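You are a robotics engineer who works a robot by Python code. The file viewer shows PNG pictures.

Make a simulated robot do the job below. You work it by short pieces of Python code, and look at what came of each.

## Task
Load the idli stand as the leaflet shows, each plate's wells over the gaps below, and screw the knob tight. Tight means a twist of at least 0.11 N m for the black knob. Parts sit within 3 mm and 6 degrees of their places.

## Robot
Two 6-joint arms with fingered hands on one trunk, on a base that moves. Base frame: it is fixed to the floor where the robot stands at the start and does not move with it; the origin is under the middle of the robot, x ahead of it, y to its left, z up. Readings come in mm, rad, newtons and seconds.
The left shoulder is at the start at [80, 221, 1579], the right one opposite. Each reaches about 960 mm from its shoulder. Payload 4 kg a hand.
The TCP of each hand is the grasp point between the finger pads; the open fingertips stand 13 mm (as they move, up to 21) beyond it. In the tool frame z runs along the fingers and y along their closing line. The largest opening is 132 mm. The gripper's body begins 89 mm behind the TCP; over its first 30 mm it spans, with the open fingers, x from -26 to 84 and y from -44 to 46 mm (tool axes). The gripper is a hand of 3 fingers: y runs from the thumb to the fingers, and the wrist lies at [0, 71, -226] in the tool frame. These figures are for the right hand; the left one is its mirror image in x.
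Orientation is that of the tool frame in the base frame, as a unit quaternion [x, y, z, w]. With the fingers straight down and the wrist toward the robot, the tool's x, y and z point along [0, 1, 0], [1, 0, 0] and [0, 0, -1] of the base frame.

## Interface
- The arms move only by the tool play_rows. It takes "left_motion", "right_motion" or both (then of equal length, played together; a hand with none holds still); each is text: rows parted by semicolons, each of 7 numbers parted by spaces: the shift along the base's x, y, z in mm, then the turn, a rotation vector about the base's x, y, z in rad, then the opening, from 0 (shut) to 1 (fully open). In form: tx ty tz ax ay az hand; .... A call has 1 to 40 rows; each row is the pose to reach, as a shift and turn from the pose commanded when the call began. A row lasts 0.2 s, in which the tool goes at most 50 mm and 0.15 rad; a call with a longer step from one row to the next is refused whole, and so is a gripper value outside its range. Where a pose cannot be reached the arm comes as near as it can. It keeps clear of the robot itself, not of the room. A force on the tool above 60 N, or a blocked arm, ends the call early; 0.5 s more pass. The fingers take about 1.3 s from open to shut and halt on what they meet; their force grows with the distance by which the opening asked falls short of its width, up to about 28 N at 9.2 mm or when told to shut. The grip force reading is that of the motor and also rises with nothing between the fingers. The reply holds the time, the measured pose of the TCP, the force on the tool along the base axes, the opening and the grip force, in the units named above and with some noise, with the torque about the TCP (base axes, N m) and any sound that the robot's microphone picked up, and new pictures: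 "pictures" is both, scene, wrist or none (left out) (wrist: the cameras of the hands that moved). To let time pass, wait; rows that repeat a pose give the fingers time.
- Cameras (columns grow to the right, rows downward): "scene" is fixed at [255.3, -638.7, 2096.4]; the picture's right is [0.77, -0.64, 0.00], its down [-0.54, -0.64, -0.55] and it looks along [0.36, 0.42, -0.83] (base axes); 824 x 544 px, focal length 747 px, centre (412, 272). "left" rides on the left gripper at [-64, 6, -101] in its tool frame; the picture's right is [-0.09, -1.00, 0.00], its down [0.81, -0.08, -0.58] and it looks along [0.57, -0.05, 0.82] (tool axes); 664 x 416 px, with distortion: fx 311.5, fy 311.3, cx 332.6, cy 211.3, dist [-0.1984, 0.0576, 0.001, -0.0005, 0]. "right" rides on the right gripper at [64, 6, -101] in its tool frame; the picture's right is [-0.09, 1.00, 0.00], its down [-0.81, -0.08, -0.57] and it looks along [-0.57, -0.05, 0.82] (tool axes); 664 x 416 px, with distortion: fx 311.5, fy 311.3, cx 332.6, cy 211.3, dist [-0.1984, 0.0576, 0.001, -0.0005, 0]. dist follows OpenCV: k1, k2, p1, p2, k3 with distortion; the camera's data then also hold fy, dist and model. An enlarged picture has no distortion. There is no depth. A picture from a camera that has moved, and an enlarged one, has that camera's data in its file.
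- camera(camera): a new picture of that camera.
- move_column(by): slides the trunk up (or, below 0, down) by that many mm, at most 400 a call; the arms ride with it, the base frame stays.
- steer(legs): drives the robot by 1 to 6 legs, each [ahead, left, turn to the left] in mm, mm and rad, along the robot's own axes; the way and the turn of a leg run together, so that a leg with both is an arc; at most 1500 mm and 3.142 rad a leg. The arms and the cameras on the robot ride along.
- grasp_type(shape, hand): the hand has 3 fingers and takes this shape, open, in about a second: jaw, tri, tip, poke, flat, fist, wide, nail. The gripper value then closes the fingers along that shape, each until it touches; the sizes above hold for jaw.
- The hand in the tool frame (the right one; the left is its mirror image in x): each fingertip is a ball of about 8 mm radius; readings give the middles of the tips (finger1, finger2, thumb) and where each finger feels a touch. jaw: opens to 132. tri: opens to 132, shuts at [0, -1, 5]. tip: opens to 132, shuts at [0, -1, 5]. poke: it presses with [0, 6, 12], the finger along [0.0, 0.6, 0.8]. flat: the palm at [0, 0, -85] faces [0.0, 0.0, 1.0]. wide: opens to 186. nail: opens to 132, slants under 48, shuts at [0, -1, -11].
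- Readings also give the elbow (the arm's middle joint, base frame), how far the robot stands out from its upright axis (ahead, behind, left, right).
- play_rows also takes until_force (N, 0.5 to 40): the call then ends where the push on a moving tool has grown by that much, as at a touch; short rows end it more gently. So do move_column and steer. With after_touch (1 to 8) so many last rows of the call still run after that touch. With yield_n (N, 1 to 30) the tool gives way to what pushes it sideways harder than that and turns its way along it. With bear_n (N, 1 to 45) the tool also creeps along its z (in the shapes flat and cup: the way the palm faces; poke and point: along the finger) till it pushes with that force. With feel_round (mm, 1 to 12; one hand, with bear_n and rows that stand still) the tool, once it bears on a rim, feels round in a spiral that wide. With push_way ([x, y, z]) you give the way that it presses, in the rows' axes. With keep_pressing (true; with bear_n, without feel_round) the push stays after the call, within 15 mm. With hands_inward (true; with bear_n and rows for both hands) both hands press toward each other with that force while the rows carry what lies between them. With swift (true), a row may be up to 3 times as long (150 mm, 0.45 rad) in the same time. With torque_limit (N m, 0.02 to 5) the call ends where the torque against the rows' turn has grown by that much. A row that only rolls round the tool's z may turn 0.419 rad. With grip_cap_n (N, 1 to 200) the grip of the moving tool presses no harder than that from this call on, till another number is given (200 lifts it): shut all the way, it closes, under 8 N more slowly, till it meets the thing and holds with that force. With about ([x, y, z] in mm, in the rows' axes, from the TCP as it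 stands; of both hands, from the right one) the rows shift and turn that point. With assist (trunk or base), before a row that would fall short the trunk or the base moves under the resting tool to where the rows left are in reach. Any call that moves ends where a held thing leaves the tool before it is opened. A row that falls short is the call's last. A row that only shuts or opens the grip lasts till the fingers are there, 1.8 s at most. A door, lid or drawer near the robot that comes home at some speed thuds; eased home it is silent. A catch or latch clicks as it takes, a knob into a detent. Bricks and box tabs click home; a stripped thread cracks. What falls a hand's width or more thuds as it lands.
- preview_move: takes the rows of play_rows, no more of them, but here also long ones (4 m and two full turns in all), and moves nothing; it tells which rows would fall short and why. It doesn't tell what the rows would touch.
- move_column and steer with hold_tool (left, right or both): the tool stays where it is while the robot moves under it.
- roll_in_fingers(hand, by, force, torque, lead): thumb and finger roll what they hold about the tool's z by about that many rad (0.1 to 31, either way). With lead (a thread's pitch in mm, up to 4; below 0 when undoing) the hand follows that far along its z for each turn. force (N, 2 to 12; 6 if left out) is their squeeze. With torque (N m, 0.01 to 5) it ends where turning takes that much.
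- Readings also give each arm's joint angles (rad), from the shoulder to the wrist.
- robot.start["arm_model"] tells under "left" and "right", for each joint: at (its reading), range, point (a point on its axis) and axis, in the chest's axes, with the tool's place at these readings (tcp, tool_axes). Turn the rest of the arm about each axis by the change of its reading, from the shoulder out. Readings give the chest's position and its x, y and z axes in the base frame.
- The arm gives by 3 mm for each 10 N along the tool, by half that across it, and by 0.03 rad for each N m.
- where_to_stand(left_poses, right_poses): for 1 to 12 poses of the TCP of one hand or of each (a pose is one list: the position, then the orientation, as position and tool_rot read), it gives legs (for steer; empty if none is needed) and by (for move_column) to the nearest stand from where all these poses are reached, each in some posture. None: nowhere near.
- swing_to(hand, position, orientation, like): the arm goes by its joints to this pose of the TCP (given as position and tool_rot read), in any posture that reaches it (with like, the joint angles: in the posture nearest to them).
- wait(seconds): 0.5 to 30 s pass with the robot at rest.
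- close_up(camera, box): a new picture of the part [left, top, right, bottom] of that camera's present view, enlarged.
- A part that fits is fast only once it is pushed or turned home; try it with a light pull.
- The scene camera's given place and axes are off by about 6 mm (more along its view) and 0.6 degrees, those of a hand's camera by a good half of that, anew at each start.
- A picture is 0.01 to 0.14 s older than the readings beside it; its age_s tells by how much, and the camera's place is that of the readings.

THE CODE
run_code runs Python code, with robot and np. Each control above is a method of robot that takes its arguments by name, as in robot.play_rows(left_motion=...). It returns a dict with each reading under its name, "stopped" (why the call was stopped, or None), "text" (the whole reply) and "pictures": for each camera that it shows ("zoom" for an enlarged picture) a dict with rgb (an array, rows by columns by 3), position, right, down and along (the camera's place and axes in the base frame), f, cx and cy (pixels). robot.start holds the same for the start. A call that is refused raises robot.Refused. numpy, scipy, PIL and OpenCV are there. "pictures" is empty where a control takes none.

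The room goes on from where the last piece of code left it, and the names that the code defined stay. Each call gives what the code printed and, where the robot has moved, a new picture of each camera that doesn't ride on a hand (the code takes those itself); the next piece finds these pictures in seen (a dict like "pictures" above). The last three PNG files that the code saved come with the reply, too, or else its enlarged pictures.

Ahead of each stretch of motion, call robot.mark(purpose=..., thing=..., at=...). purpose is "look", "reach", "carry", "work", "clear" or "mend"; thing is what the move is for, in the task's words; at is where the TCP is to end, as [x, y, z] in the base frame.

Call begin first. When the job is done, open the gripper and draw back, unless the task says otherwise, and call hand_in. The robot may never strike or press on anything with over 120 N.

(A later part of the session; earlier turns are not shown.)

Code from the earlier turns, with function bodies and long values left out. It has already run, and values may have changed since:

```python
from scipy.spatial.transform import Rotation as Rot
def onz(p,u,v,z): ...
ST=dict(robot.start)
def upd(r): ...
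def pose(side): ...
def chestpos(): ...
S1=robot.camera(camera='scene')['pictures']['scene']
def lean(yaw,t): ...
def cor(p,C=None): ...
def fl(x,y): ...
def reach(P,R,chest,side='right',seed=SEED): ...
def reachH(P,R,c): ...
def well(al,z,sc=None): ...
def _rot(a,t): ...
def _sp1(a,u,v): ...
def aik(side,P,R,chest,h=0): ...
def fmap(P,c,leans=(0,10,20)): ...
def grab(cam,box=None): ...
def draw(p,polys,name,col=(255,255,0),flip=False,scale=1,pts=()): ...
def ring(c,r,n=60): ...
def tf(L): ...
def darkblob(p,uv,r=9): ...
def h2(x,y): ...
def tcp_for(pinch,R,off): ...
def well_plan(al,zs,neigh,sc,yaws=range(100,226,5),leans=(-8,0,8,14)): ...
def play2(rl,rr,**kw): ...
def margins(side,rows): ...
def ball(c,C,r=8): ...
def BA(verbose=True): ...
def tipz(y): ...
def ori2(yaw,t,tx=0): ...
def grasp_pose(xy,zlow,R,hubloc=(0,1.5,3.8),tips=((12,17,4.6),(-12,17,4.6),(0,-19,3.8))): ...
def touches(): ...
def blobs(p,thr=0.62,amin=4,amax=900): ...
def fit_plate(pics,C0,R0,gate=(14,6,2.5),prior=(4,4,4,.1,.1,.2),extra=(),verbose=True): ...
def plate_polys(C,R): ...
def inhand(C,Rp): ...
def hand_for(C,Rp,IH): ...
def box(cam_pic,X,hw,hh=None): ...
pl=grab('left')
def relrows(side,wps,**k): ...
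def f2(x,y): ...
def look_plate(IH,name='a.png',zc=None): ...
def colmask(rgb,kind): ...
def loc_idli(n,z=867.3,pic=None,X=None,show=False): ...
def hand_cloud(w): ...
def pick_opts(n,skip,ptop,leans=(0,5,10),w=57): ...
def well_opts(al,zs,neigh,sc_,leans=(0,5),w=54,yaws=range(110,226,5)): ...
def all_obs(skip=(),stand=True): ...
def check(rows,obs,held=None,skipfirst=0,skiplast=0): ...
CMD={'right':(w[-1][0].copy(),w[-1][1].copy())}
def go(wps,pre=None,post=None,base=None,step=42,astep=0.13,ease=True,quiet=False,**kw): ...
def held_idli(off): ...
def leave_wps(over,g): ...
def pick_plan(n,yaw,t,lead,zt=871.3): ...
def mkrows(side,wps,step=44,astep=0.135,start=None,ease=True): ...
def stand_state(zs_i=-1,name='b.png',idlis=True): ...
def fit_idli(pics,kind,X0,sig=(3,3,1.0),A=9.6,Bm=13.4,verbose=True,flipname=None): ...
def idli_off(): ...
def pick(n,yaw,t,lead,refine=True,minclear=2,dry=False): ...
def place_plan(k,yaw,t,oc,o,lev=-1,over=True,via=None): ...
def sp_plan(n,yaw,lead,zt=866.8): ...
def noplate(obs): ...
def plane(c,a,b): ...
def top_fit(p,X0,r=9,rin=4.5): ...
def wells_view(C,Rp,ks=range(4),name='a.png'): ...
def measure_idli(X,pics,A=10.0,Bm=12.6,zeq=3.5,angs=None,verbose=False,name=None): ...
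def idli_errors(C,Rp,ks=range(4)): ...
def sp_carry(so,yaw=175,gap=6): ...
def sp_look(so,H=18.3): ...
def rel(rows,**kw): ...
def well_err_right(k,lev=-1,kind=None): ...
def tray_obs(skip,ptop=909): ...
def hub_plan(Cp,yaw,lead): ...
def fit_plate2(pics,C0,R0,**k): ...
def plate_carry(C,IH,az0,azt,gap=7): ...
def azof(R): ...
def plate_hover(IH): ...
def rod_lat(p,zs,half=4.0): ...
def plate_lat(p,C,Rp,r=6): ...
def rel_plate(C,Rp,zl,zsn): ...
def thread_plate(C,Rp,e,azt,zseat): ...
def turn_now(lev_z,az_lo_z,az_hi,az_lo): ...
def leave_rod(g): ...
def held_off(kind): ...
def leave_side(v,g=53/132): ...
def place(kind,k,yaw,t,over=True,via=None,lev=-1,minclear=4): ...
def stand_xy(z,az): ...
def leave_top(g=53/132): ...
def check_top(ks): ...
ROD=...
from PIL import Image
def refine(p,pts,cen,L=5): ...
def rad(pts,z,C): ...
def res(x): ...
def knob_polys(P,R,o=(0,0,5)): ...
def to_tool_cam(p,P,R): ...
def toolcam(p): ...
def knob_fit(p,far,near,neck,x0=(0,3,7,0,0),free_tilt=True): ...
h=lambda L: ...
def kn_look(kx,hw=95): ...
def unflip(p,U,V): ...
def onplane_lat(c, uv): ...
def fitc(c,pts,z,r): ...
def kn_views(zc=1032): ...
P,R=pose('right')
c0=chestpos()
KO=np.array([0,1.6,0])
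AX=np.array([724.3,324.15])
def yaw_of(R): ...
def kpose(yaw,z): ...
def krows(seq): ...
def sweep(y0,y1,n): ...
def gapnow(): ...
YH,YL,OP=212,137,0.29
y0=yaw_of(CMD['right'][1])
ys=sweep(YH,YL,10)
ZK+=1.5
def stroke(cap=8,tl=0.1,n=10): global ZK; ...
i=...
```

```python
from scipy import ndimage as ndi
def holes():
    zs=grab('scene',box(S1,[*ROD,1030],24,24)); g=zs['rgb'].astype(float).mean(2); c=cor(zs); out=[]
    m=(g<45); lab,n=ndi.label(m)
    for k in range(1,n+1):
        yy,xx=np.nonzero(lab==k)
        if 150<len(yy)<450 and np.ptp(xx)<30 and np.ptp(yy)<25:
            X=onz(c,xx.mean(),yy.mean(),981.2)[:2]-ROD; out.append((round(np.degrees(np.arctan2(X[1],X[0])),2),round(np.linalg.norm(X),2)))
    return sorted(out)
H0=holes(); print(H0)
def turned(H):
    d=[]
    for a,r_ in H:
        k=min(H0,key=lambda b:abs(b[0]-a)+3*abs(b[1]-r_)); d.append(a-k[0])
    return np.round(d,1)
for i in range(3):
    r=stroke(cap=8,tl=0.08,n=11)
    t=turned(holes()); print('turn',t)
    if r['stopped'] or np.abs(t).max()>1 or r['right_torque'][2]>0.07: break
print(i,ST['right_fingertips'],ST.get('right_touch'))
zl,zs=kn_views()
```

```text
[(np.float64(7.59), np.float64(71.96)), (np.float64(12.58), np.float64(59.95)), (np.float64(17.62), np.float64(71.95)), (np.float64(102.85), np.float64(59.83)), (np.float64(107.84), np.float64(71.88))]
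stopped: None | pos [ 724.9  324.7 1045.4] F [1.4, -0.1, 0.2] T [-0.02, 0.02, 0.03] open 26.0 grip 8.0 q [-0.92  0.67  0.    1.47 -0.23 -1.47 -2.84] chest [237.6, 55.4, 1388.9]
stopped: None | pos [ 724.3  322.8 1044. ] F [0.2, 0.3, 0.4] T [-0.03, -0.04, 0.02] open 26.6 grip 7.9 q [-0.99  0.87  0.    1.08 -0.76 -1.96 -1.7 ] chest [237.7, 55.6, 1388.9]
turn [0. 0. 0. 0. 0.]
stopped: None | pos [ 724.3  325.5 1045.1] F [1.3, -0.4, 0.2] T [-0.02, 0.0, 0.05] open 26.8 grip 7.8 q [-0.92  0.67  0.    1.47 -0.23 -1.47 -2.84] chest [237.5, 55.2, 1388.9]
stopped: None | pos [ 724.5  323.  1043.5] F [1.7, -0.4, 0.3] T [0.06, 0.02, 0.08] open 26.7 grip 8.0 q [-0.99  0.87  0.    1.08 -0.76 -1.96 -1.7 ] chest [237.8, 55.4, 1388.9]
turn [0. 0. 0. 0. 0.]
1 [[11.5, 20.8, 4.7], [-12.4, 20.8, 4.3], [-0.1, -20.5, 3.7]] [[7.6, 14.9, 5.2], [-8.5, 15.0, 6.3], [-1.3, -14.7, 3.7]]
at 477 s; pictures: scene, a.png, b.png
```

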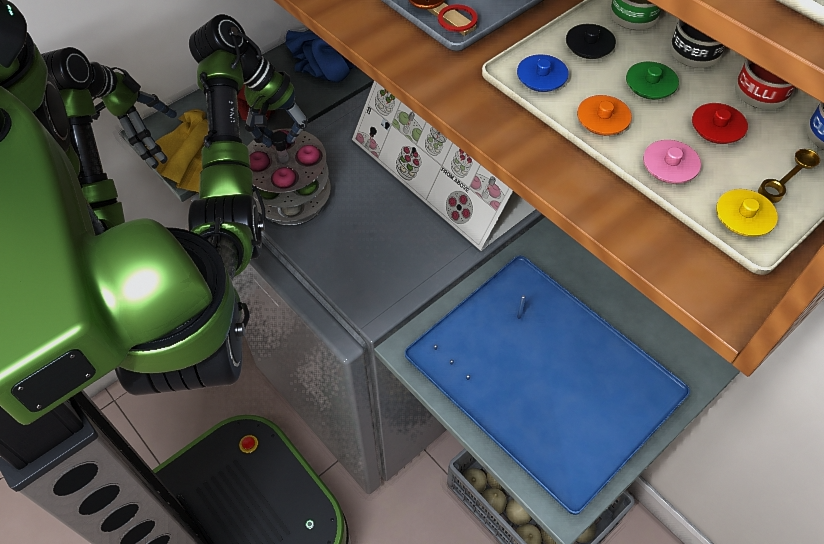

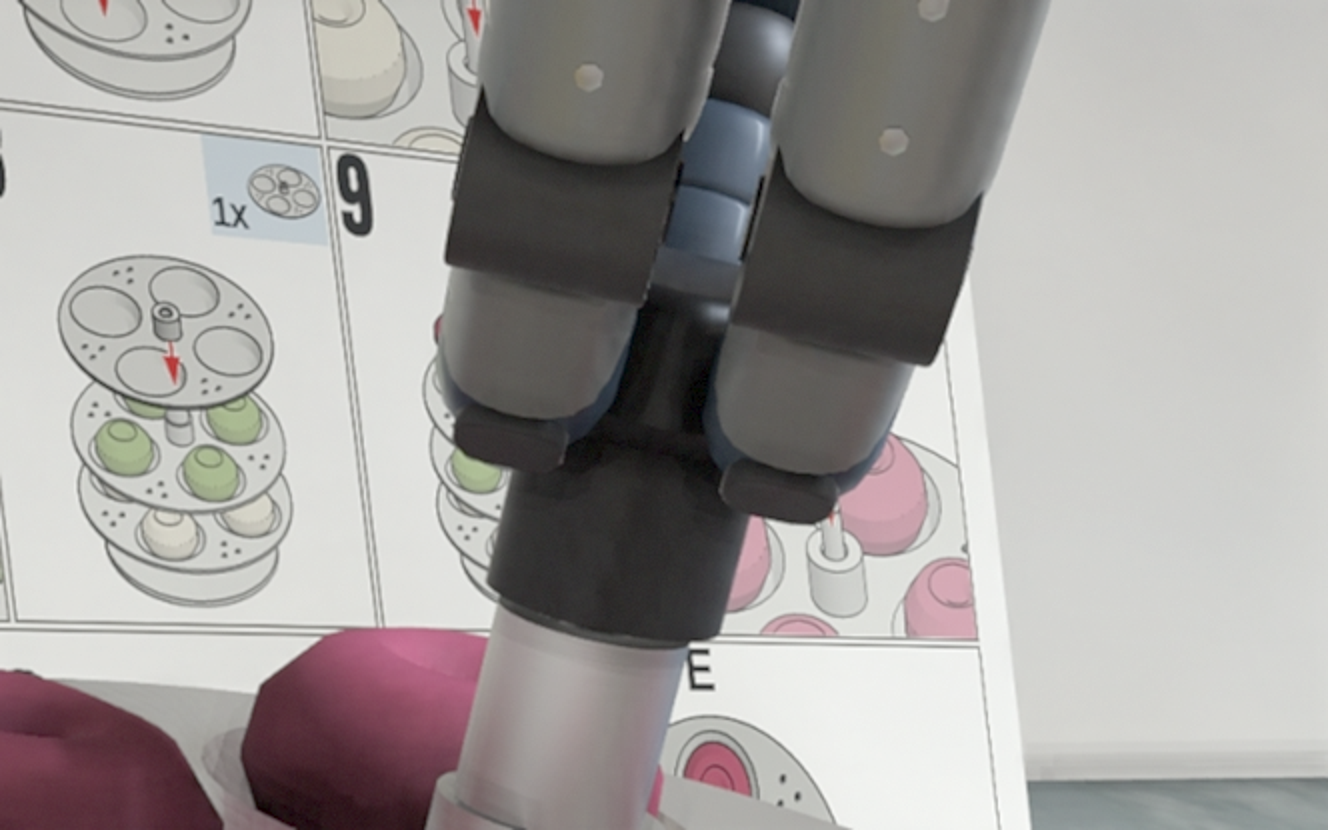

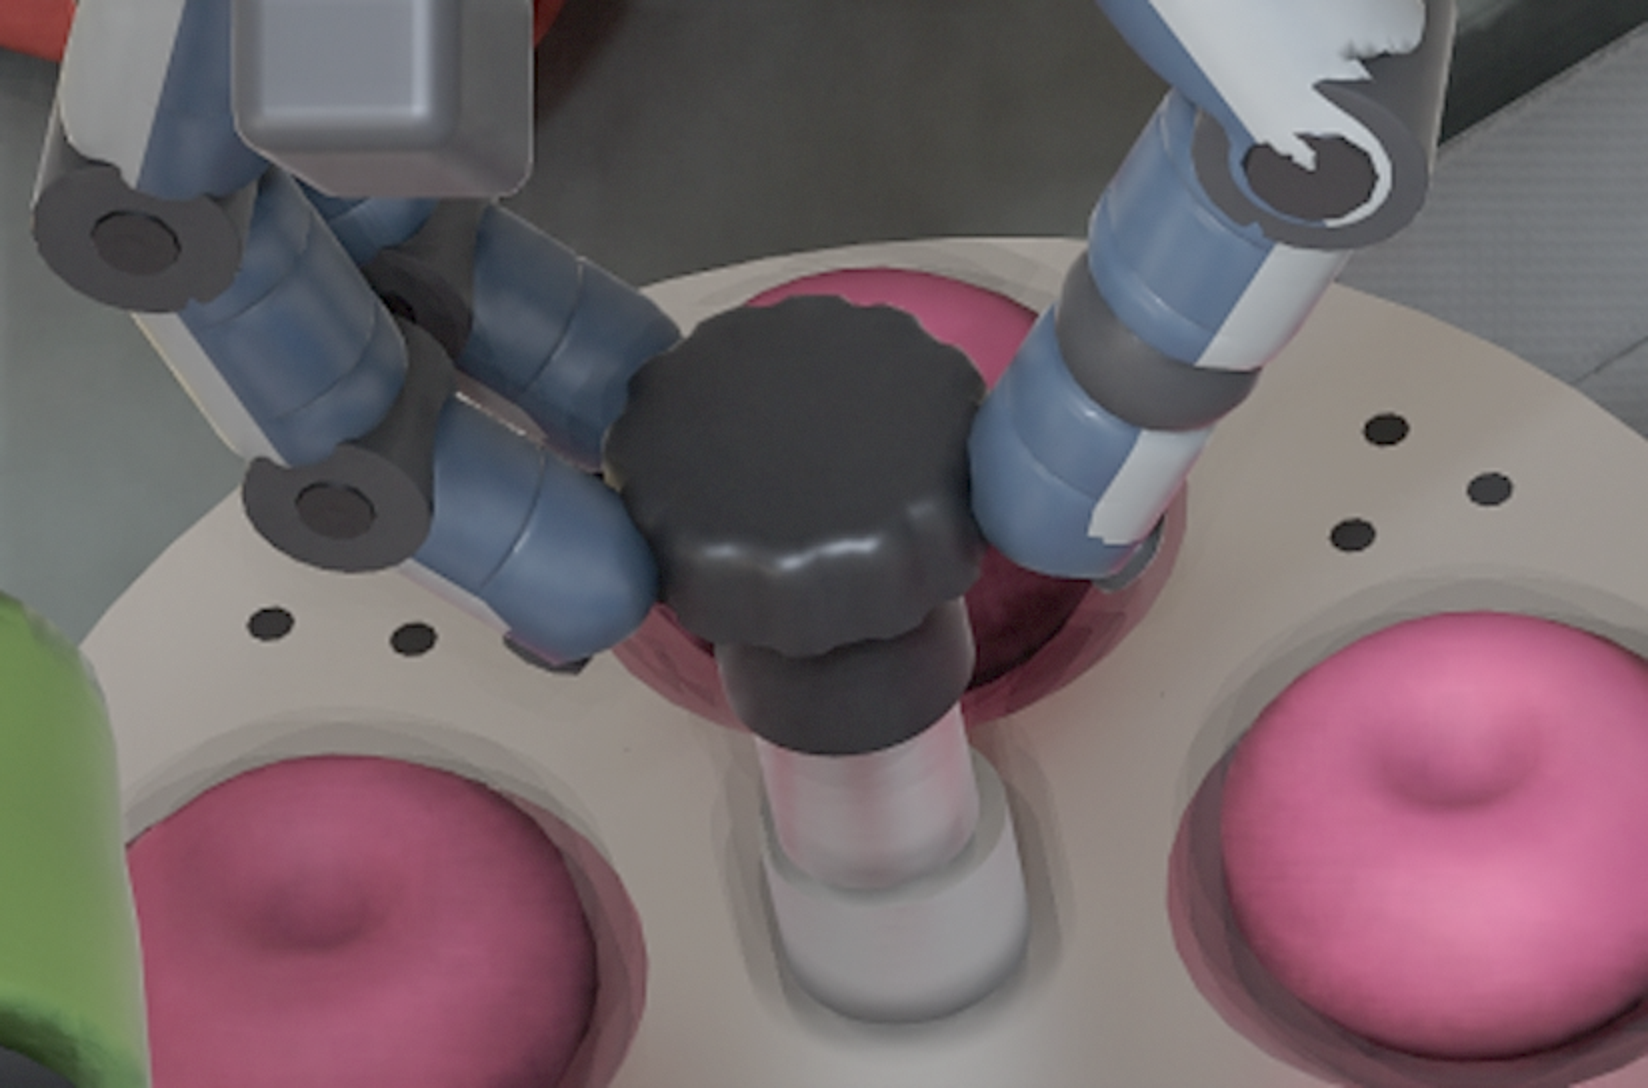

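```python
y0=yaw_of(CMD['right'][1])
rows=np.vstack([np.r_[np.zeros(6),OP],krows([(y,ZK,OP) for y in sweep(y0,YH,10)]+[(YH,ZK,0)])])
r=rel(rows,grip_cap_n=16)
def tz(n=4):
    v=[]
    for _ in range(n): v.append(upd(robot.wait(seconds=0.5))['right_torque'][2])
    return round(float(np.mean(v)),3),v
def turn_to(y1,tl,deg=3.0):
    global ZK
    y0=yaw_of(CMD['right'][1]); n=int(np.ceil((y0-y1)/deg))
    r=rel(krows([(y,ZK-1.25*(y0-y)/360,0) for y in np.linspace(y0,y1,n+1)[1:]]),torque_limit=tl)
    ZK-=1.25*(y0-yaw_of(CMD['right'][1]))/360
    print('yaw',round(yaw_of(pose('right')[1]),1),'turn',turned(holes()),r.get('sound'),r.get('sounds')); return r
r=turn_to(182,0.15)
print(ST['right_fingertips'],ST.get('right_touch'))
zl,zs=kn_views()
```

```text
stopped: None | pos [ 725.3  325.3 1043.4] F [0.4, 0.5, 0.0] T [0.02, 0.01, -0.01] open 25.1 grip 10.7 q [-0.92  0.67  0.    1.47 -0.23 -1.47 -2.84] chest [237.6, 55.4, 1388.9]
stopped: None | pos [ 724.5  324.6 1044.3] F [-0.1, 1.1, 1.0] T [0.01, -0.01, 0.03] open 25.1 grip 13.5 q [-0.97  0.73  0.    1.36 -0.55 -1.62 -2.37] chest [237.4, 55.7, 1388.9]
yaw 181.9 turn [-0.  -0.1 -0.   0. ] None None
[[11.8, 19.5, 5.0], [-12.7, 19.9, 5.4], [-0.1, -20.5, 3.7]] [[8.6, 14.5, 5.7], [-9.4, 15.4, 5.9], [-0.2, -15.0, 5.2]]
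at 484 s; pictures: scene, a.png, b.png
```

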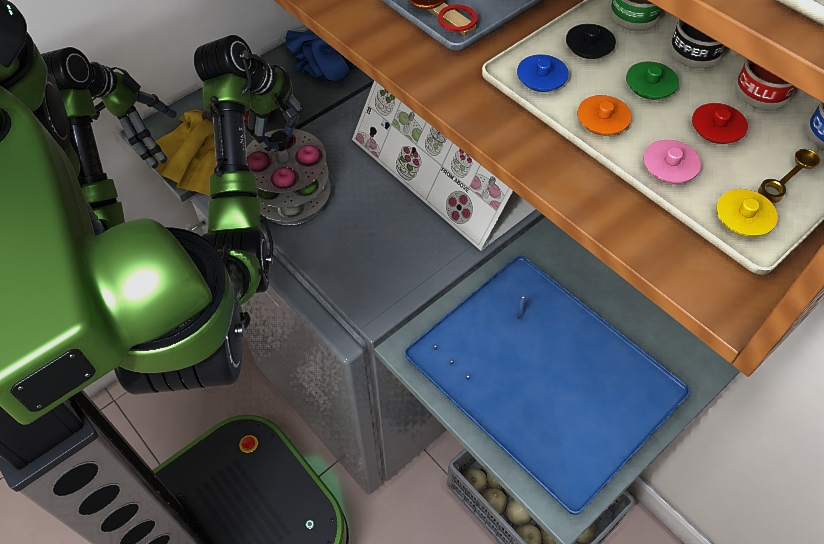

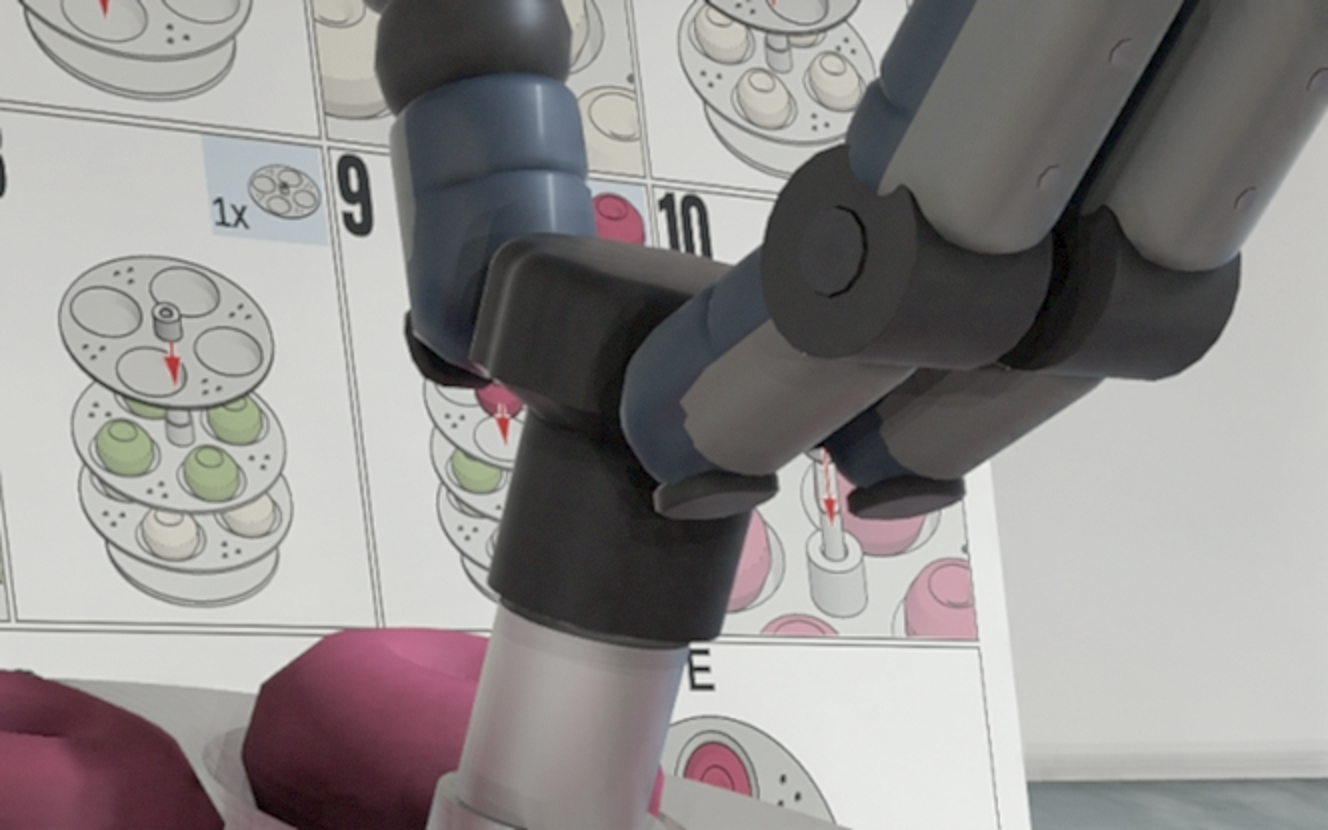

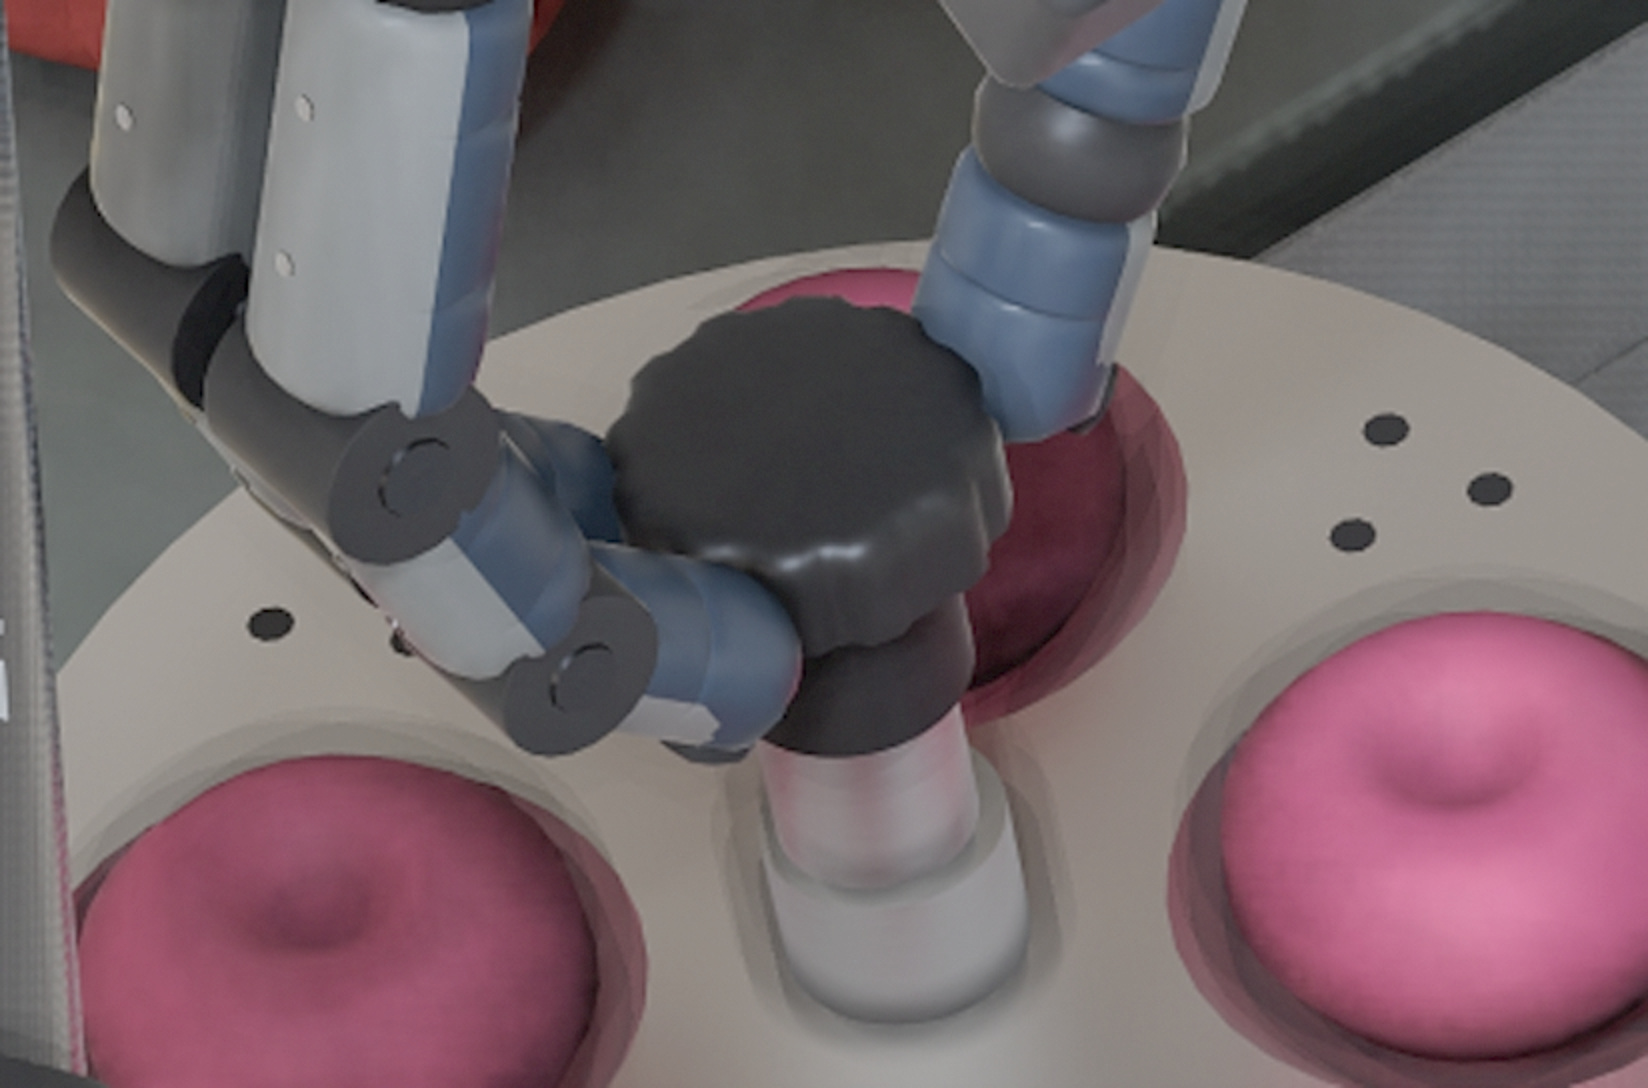

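```python
r=turn_to(YL,0.14,deg=3.5)
print(r['text'][-700:])
zl,zs=kn_views()
```

```text
stopped: None | pos [ 724.4  324.7 1044.1] F [2.1, 2.5, 1.0] T [0.03, 0.0, 0.03] open 25.9 grip 16.0 q [-0.99  0.88  0.    1.07 -0.76 -1.96 -1.7 ] chest [238.5, 56.3, 1390.0]
yaw 136.9 turn [-0.  -0.  -0.   0.1  0. ] None None
001]
right_wrist_force: [2.1, 2.5, 1.0]
right_torque: [0.03, 0.0, 0.03]
right_opening: 25.9
right_grip_force: 16.0
right_shape: tip
right_fingertips: [[11.8, 19.5, 5.0], [-12.7, 19.9, 5.4], [-0.1, -20.5, 3.7]]
right_touch: [[9.3, 14.4, 4.9], [-8.5, 14.9, 5.7], [-0.6, -15.3, 5.0]]
right_joint angles: [-0.986, 0.876, 0.0, 1.073, -0.756, -1.963, -1.698]
right_elbow: [489.0, 92.8, 1180.8]
right joints allow a turn about the tool's z of: [0.0, -1.396]
trunk travel left (down, up): [-643.0, 197.0]
robot x, y, heading: [236.2, 52.0, 0.0]
stands out: [544.0, 290.0, 544.0, 319.0]
chest position: [238.5, 56.3, 1390.0]
chest axes: [[1.0, 0.0001, -0.0021], [-0.0001, 1.0, -0.0025], [0.0021, 0.0025, 1.0]]
at 487 s; pictures: scene, a.png, b.png
```

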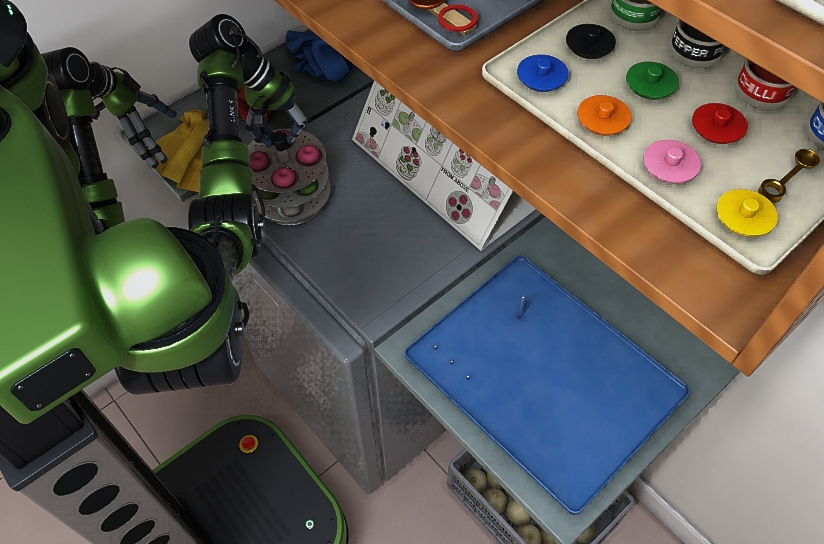

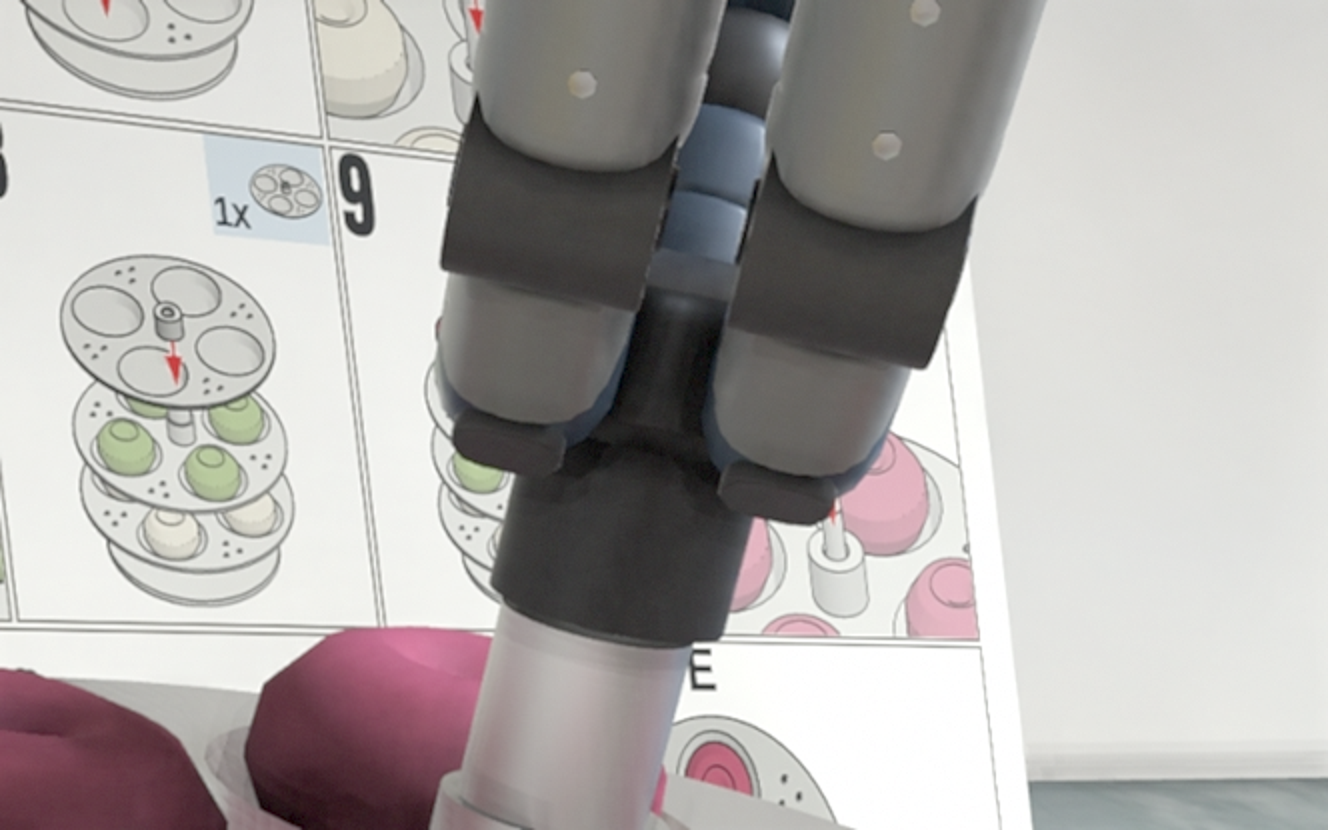

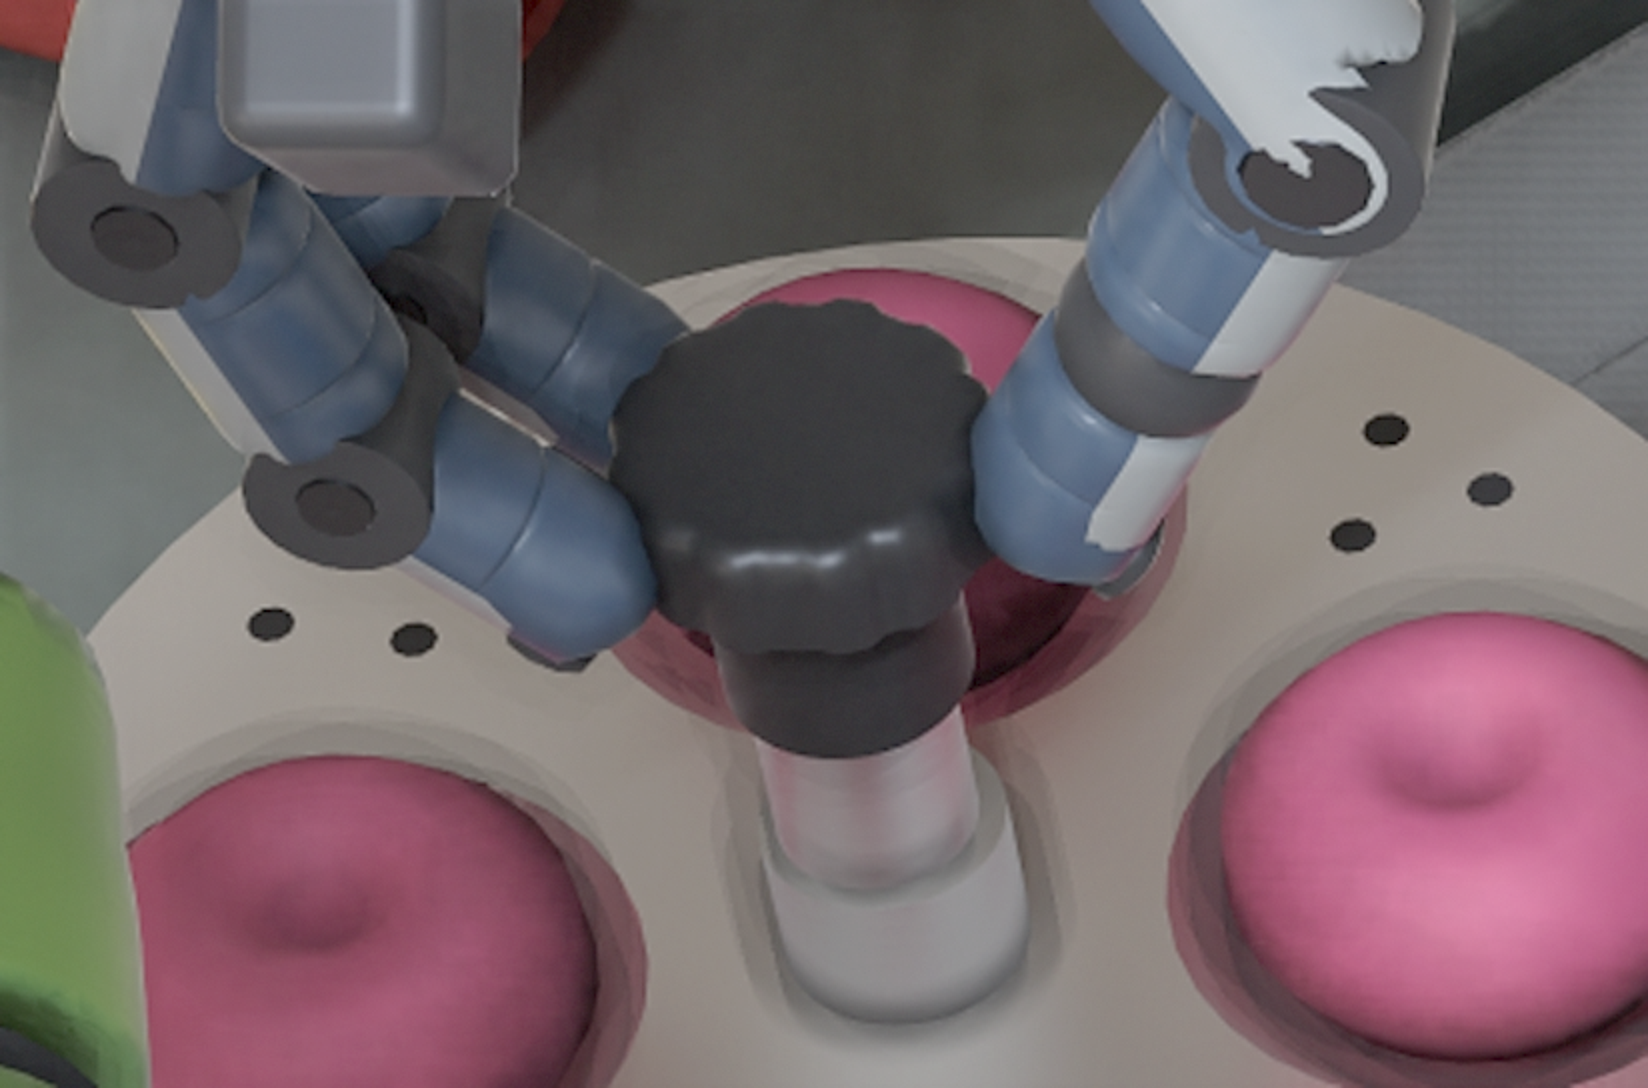

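```python
def regrip(cap=16):
    y0=yaw_of(CMD['right'][1]); m=max(2,int(np.ceil((YH-y0)/8.3+0.8)))
    return rel(np.vstack([np.r_[np.zeros(6),OP],krows([(y,ZK,OP) for y in sweep(y0,YH,m)]+[(YH,ZK,0)])]),grip_cap_n=cap)
r=regrip(16)
r=turn_to(142,0.14,deg=3.5)
print(r['text'][-700:])
zl,zs=kn_views()
```

```text
stopped: None | pos [ 723.4  325.4 1044.1] F [0.6, 0.2, -0.1] T [0.01, 0.01, 0.01] open 25.4 grip 12.5 q [-0.92  0.67  0.    1.46 -0.22 -1.47 -2.84] chest [237.7, 55.1, 1389.4]
stopped: None | pos [ 724.   323.4 1044. ] F [0.2, 1.3, 0.3] T [0.07, 0.03, 0.04] open 24.4 grip 15.7 q [-0.99  0.86  0.    1.11 -0.75 -1.92 -1.78] chest [238.1, 54.5, 1389.6]
yaw 142.3 turn [-0.1 -0.1 -0.   0.1  0. ] None None
01]
right_wrist_force: [0.2, 1.3, 0.3]
right_torque: [0.07, 0.03, 0.04]
right_opening: 24.4
right_grip_force: 15.7
right_shape: tip
right_fingertips: [[12.7, 19.9, 4.8], [-12.7, 19.9, 5.4], [-0.1, -20.5, 3.7]]
right_touch: [[9.3, 14.7, 6.4], [-8.9, 14.7, 5.9], [1.7, -15.1, 3.1]]
right_joint angles: [-0.99, 0.859, 0.0, 1.107, -0.754, -1.918, -1.778]
right_elbow: [483.4, 87.5, 1174.4]
right joints allow a turn about the tool's z of: [0.175, -1.396]
trunk travel left (down, up): [-643.0, 197.0]
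robot x, y, heading: [236.2, 52.0, 0.0]
stands out: [547.0, 290.0, 544.0, 319.0]
chest position: [238.1, 54.5, 1389.6]
chest axes: [[1.0, 0.0001, -0.0017], [-0.0001, 1.0, -0.0023], [0.0017, 0.0023, 1.0]]
at 496 s; pictures: scene, a.png, b.png
```

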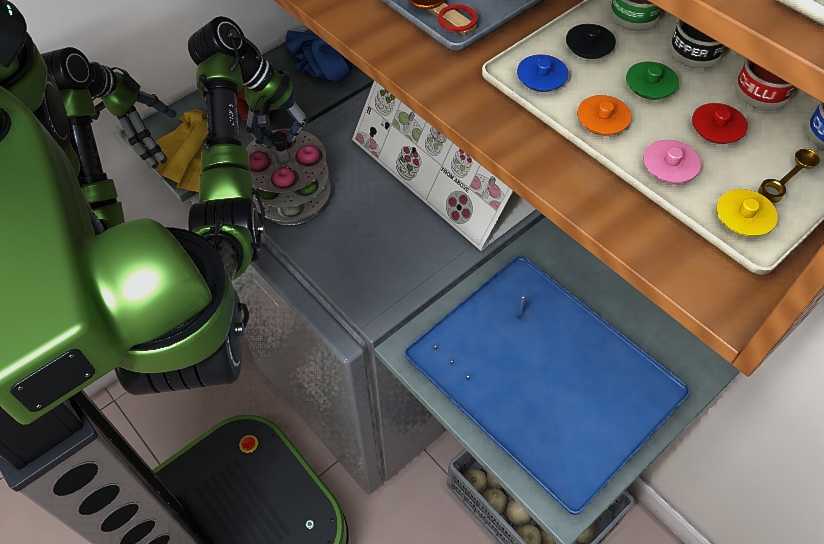

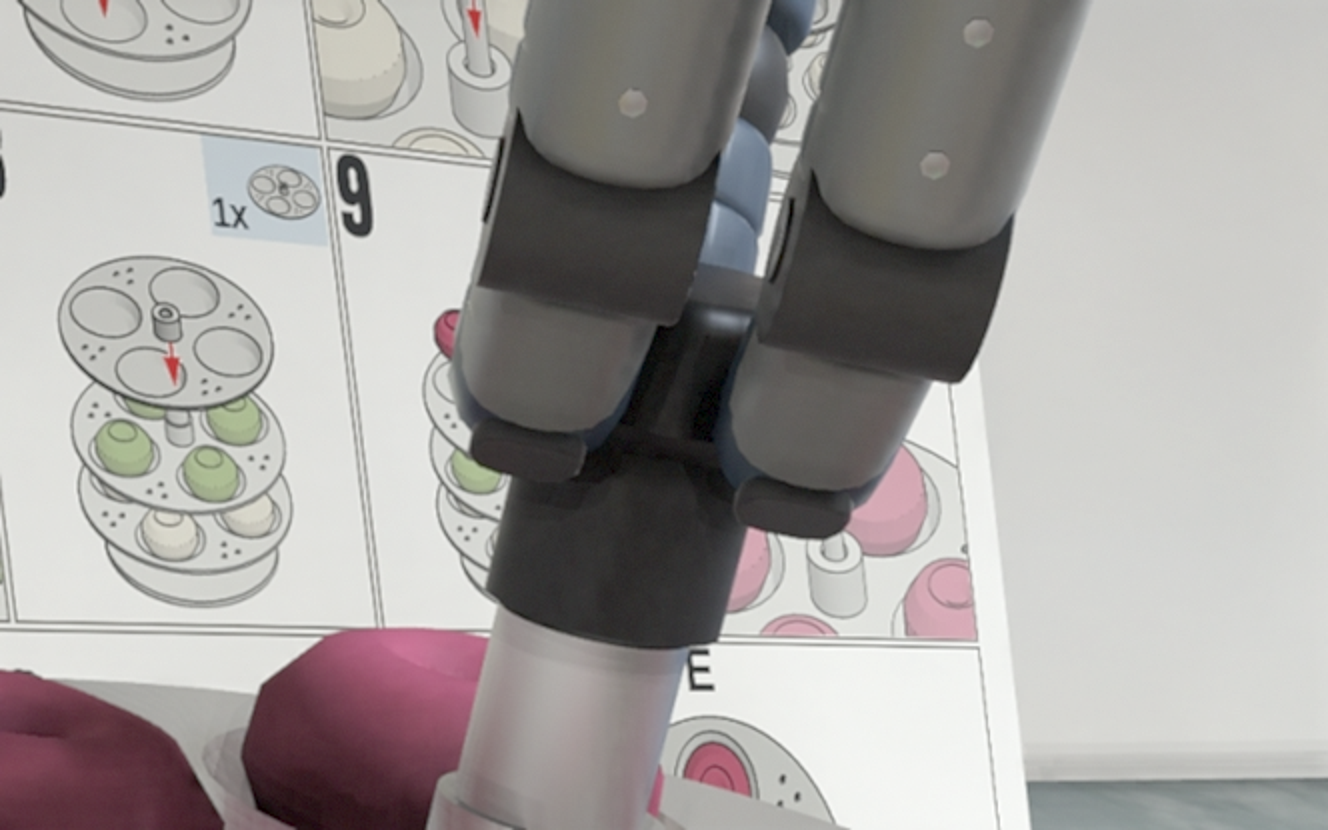

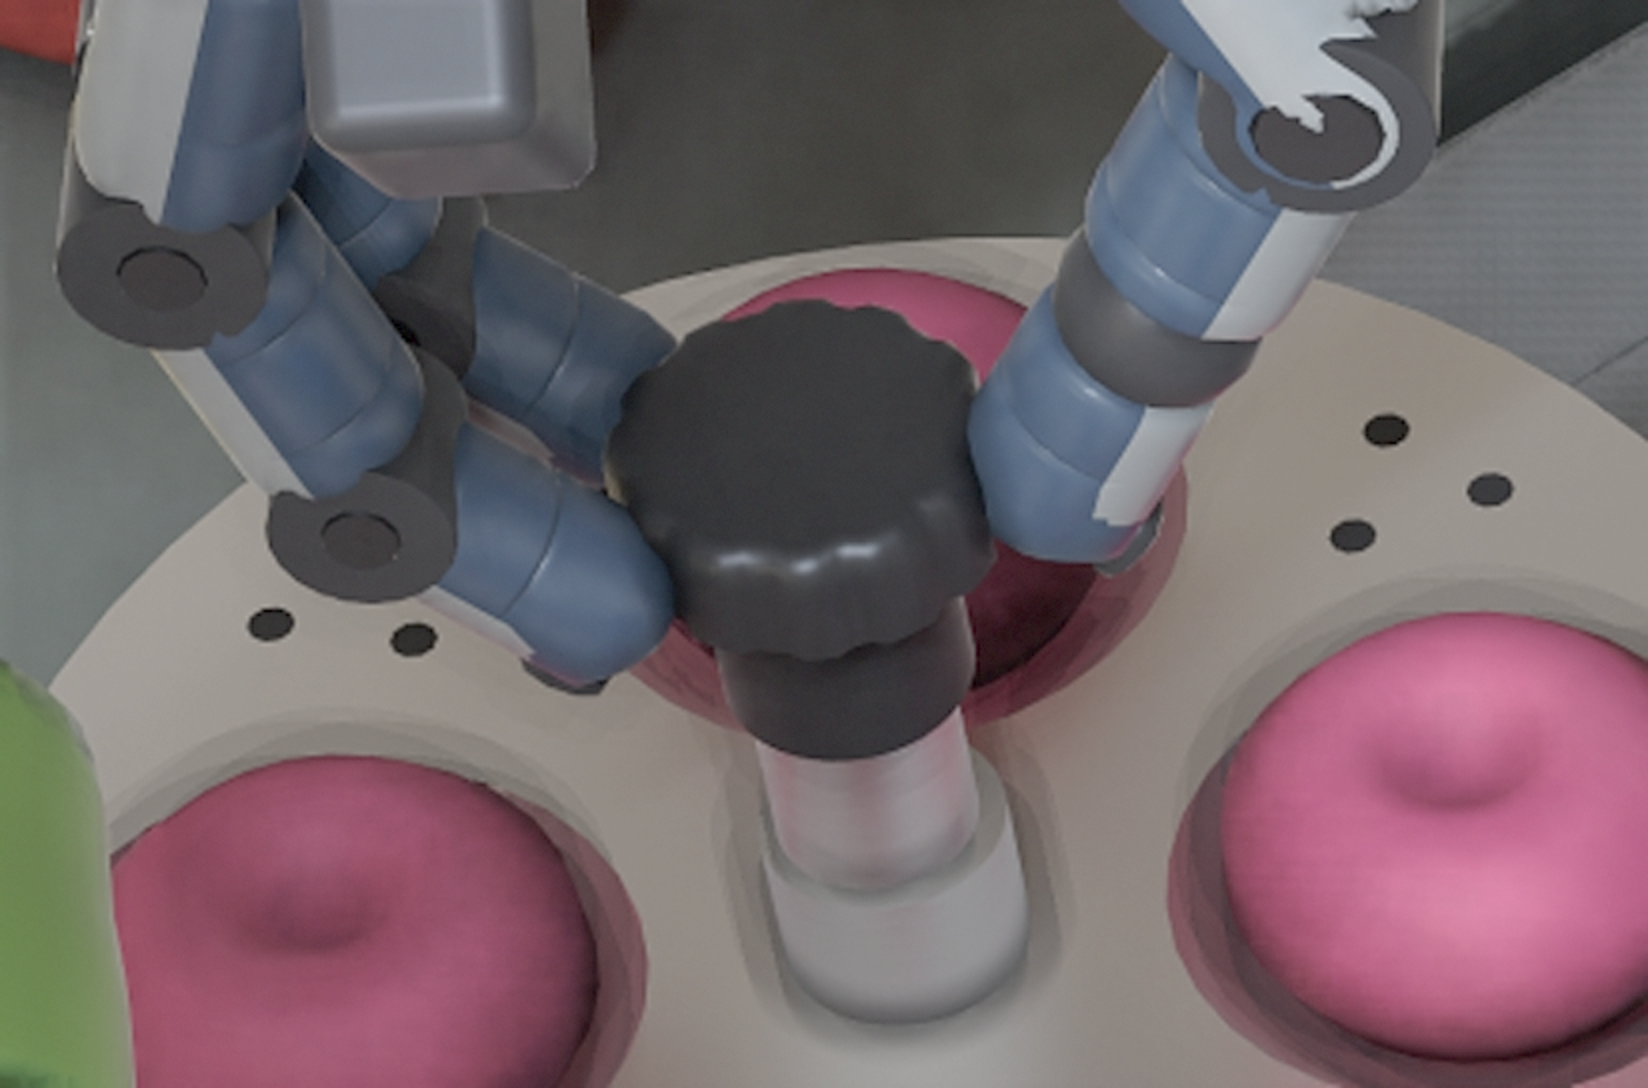

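```python
r=regrip(18)
r=turn_to(182,0.15,deg=2.5)
print(r['text'][-700:])
zl,zs=kn_views()
```

```text
stopped: None | pos [ 724.7  324.4 1043.1] F [-0.3, 0.8, 0.0] T [-0.02, 0.03, 0.0] open 25.3 grip 12.9 q [-0.92  0.67  0.    1.47 -0.23 -1.47 -2.84] chest [238.1, 55.6, 1390.2]
stopped: None | pos [ 723.9  324.5 1044.2] F [1.3, 2.4, -0.2] T [0.05, 0.01, 0.04] open 26.2 grip 13.0 q [-0.97  0.72  0.    1.36 -0.55 -1.61 -2.37] chest [238.0, 56.1, 1390.2]
yaw 182.3 turn [-0.1 -0.1 -0.1  0. ] None None
0]
right_wrist_force: [1.3, 2.4, -0.2]
right_torque: [0.05, 0.01, 0.04]
right_opening: 26.2
right_grip_force: 13.0
right_shape: tip
right_fingertips: [[12.7, 19.9, 4.8], [-12.4, 19.5, 4.7], [0.0, -22.2, 3.0]]
right_touch: [[8.7, 14.8, 5.3], [-8.8, 14.0, 5.8], [0.8, -14.6, 3.8]]
right_joint angles: [-0.969, 0.723, 0.0, 1.365, -0.545, -1.613, -2.368]
right_elbow: [471.1, 60.4, 1135.0]
right joints allow a turn about the tool's z of: [0.873, -0.698]
trunk travel left (down, up): [-643.0, 197.0]
robot x, y, heading: [236.2, 52.0, 0.0]
stands out: [554.0, 290.0, 544.0, 319.0]
chest position: [238.0, 56.1, 1390.2]
chest axes: [[1.0, 0.0001, -0.0017], [-0.0001, 1.0, -0.0022], [0.0017, 0.0022, 1.0]]
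at 504 s; pictures: scene, a.png, b.png
```

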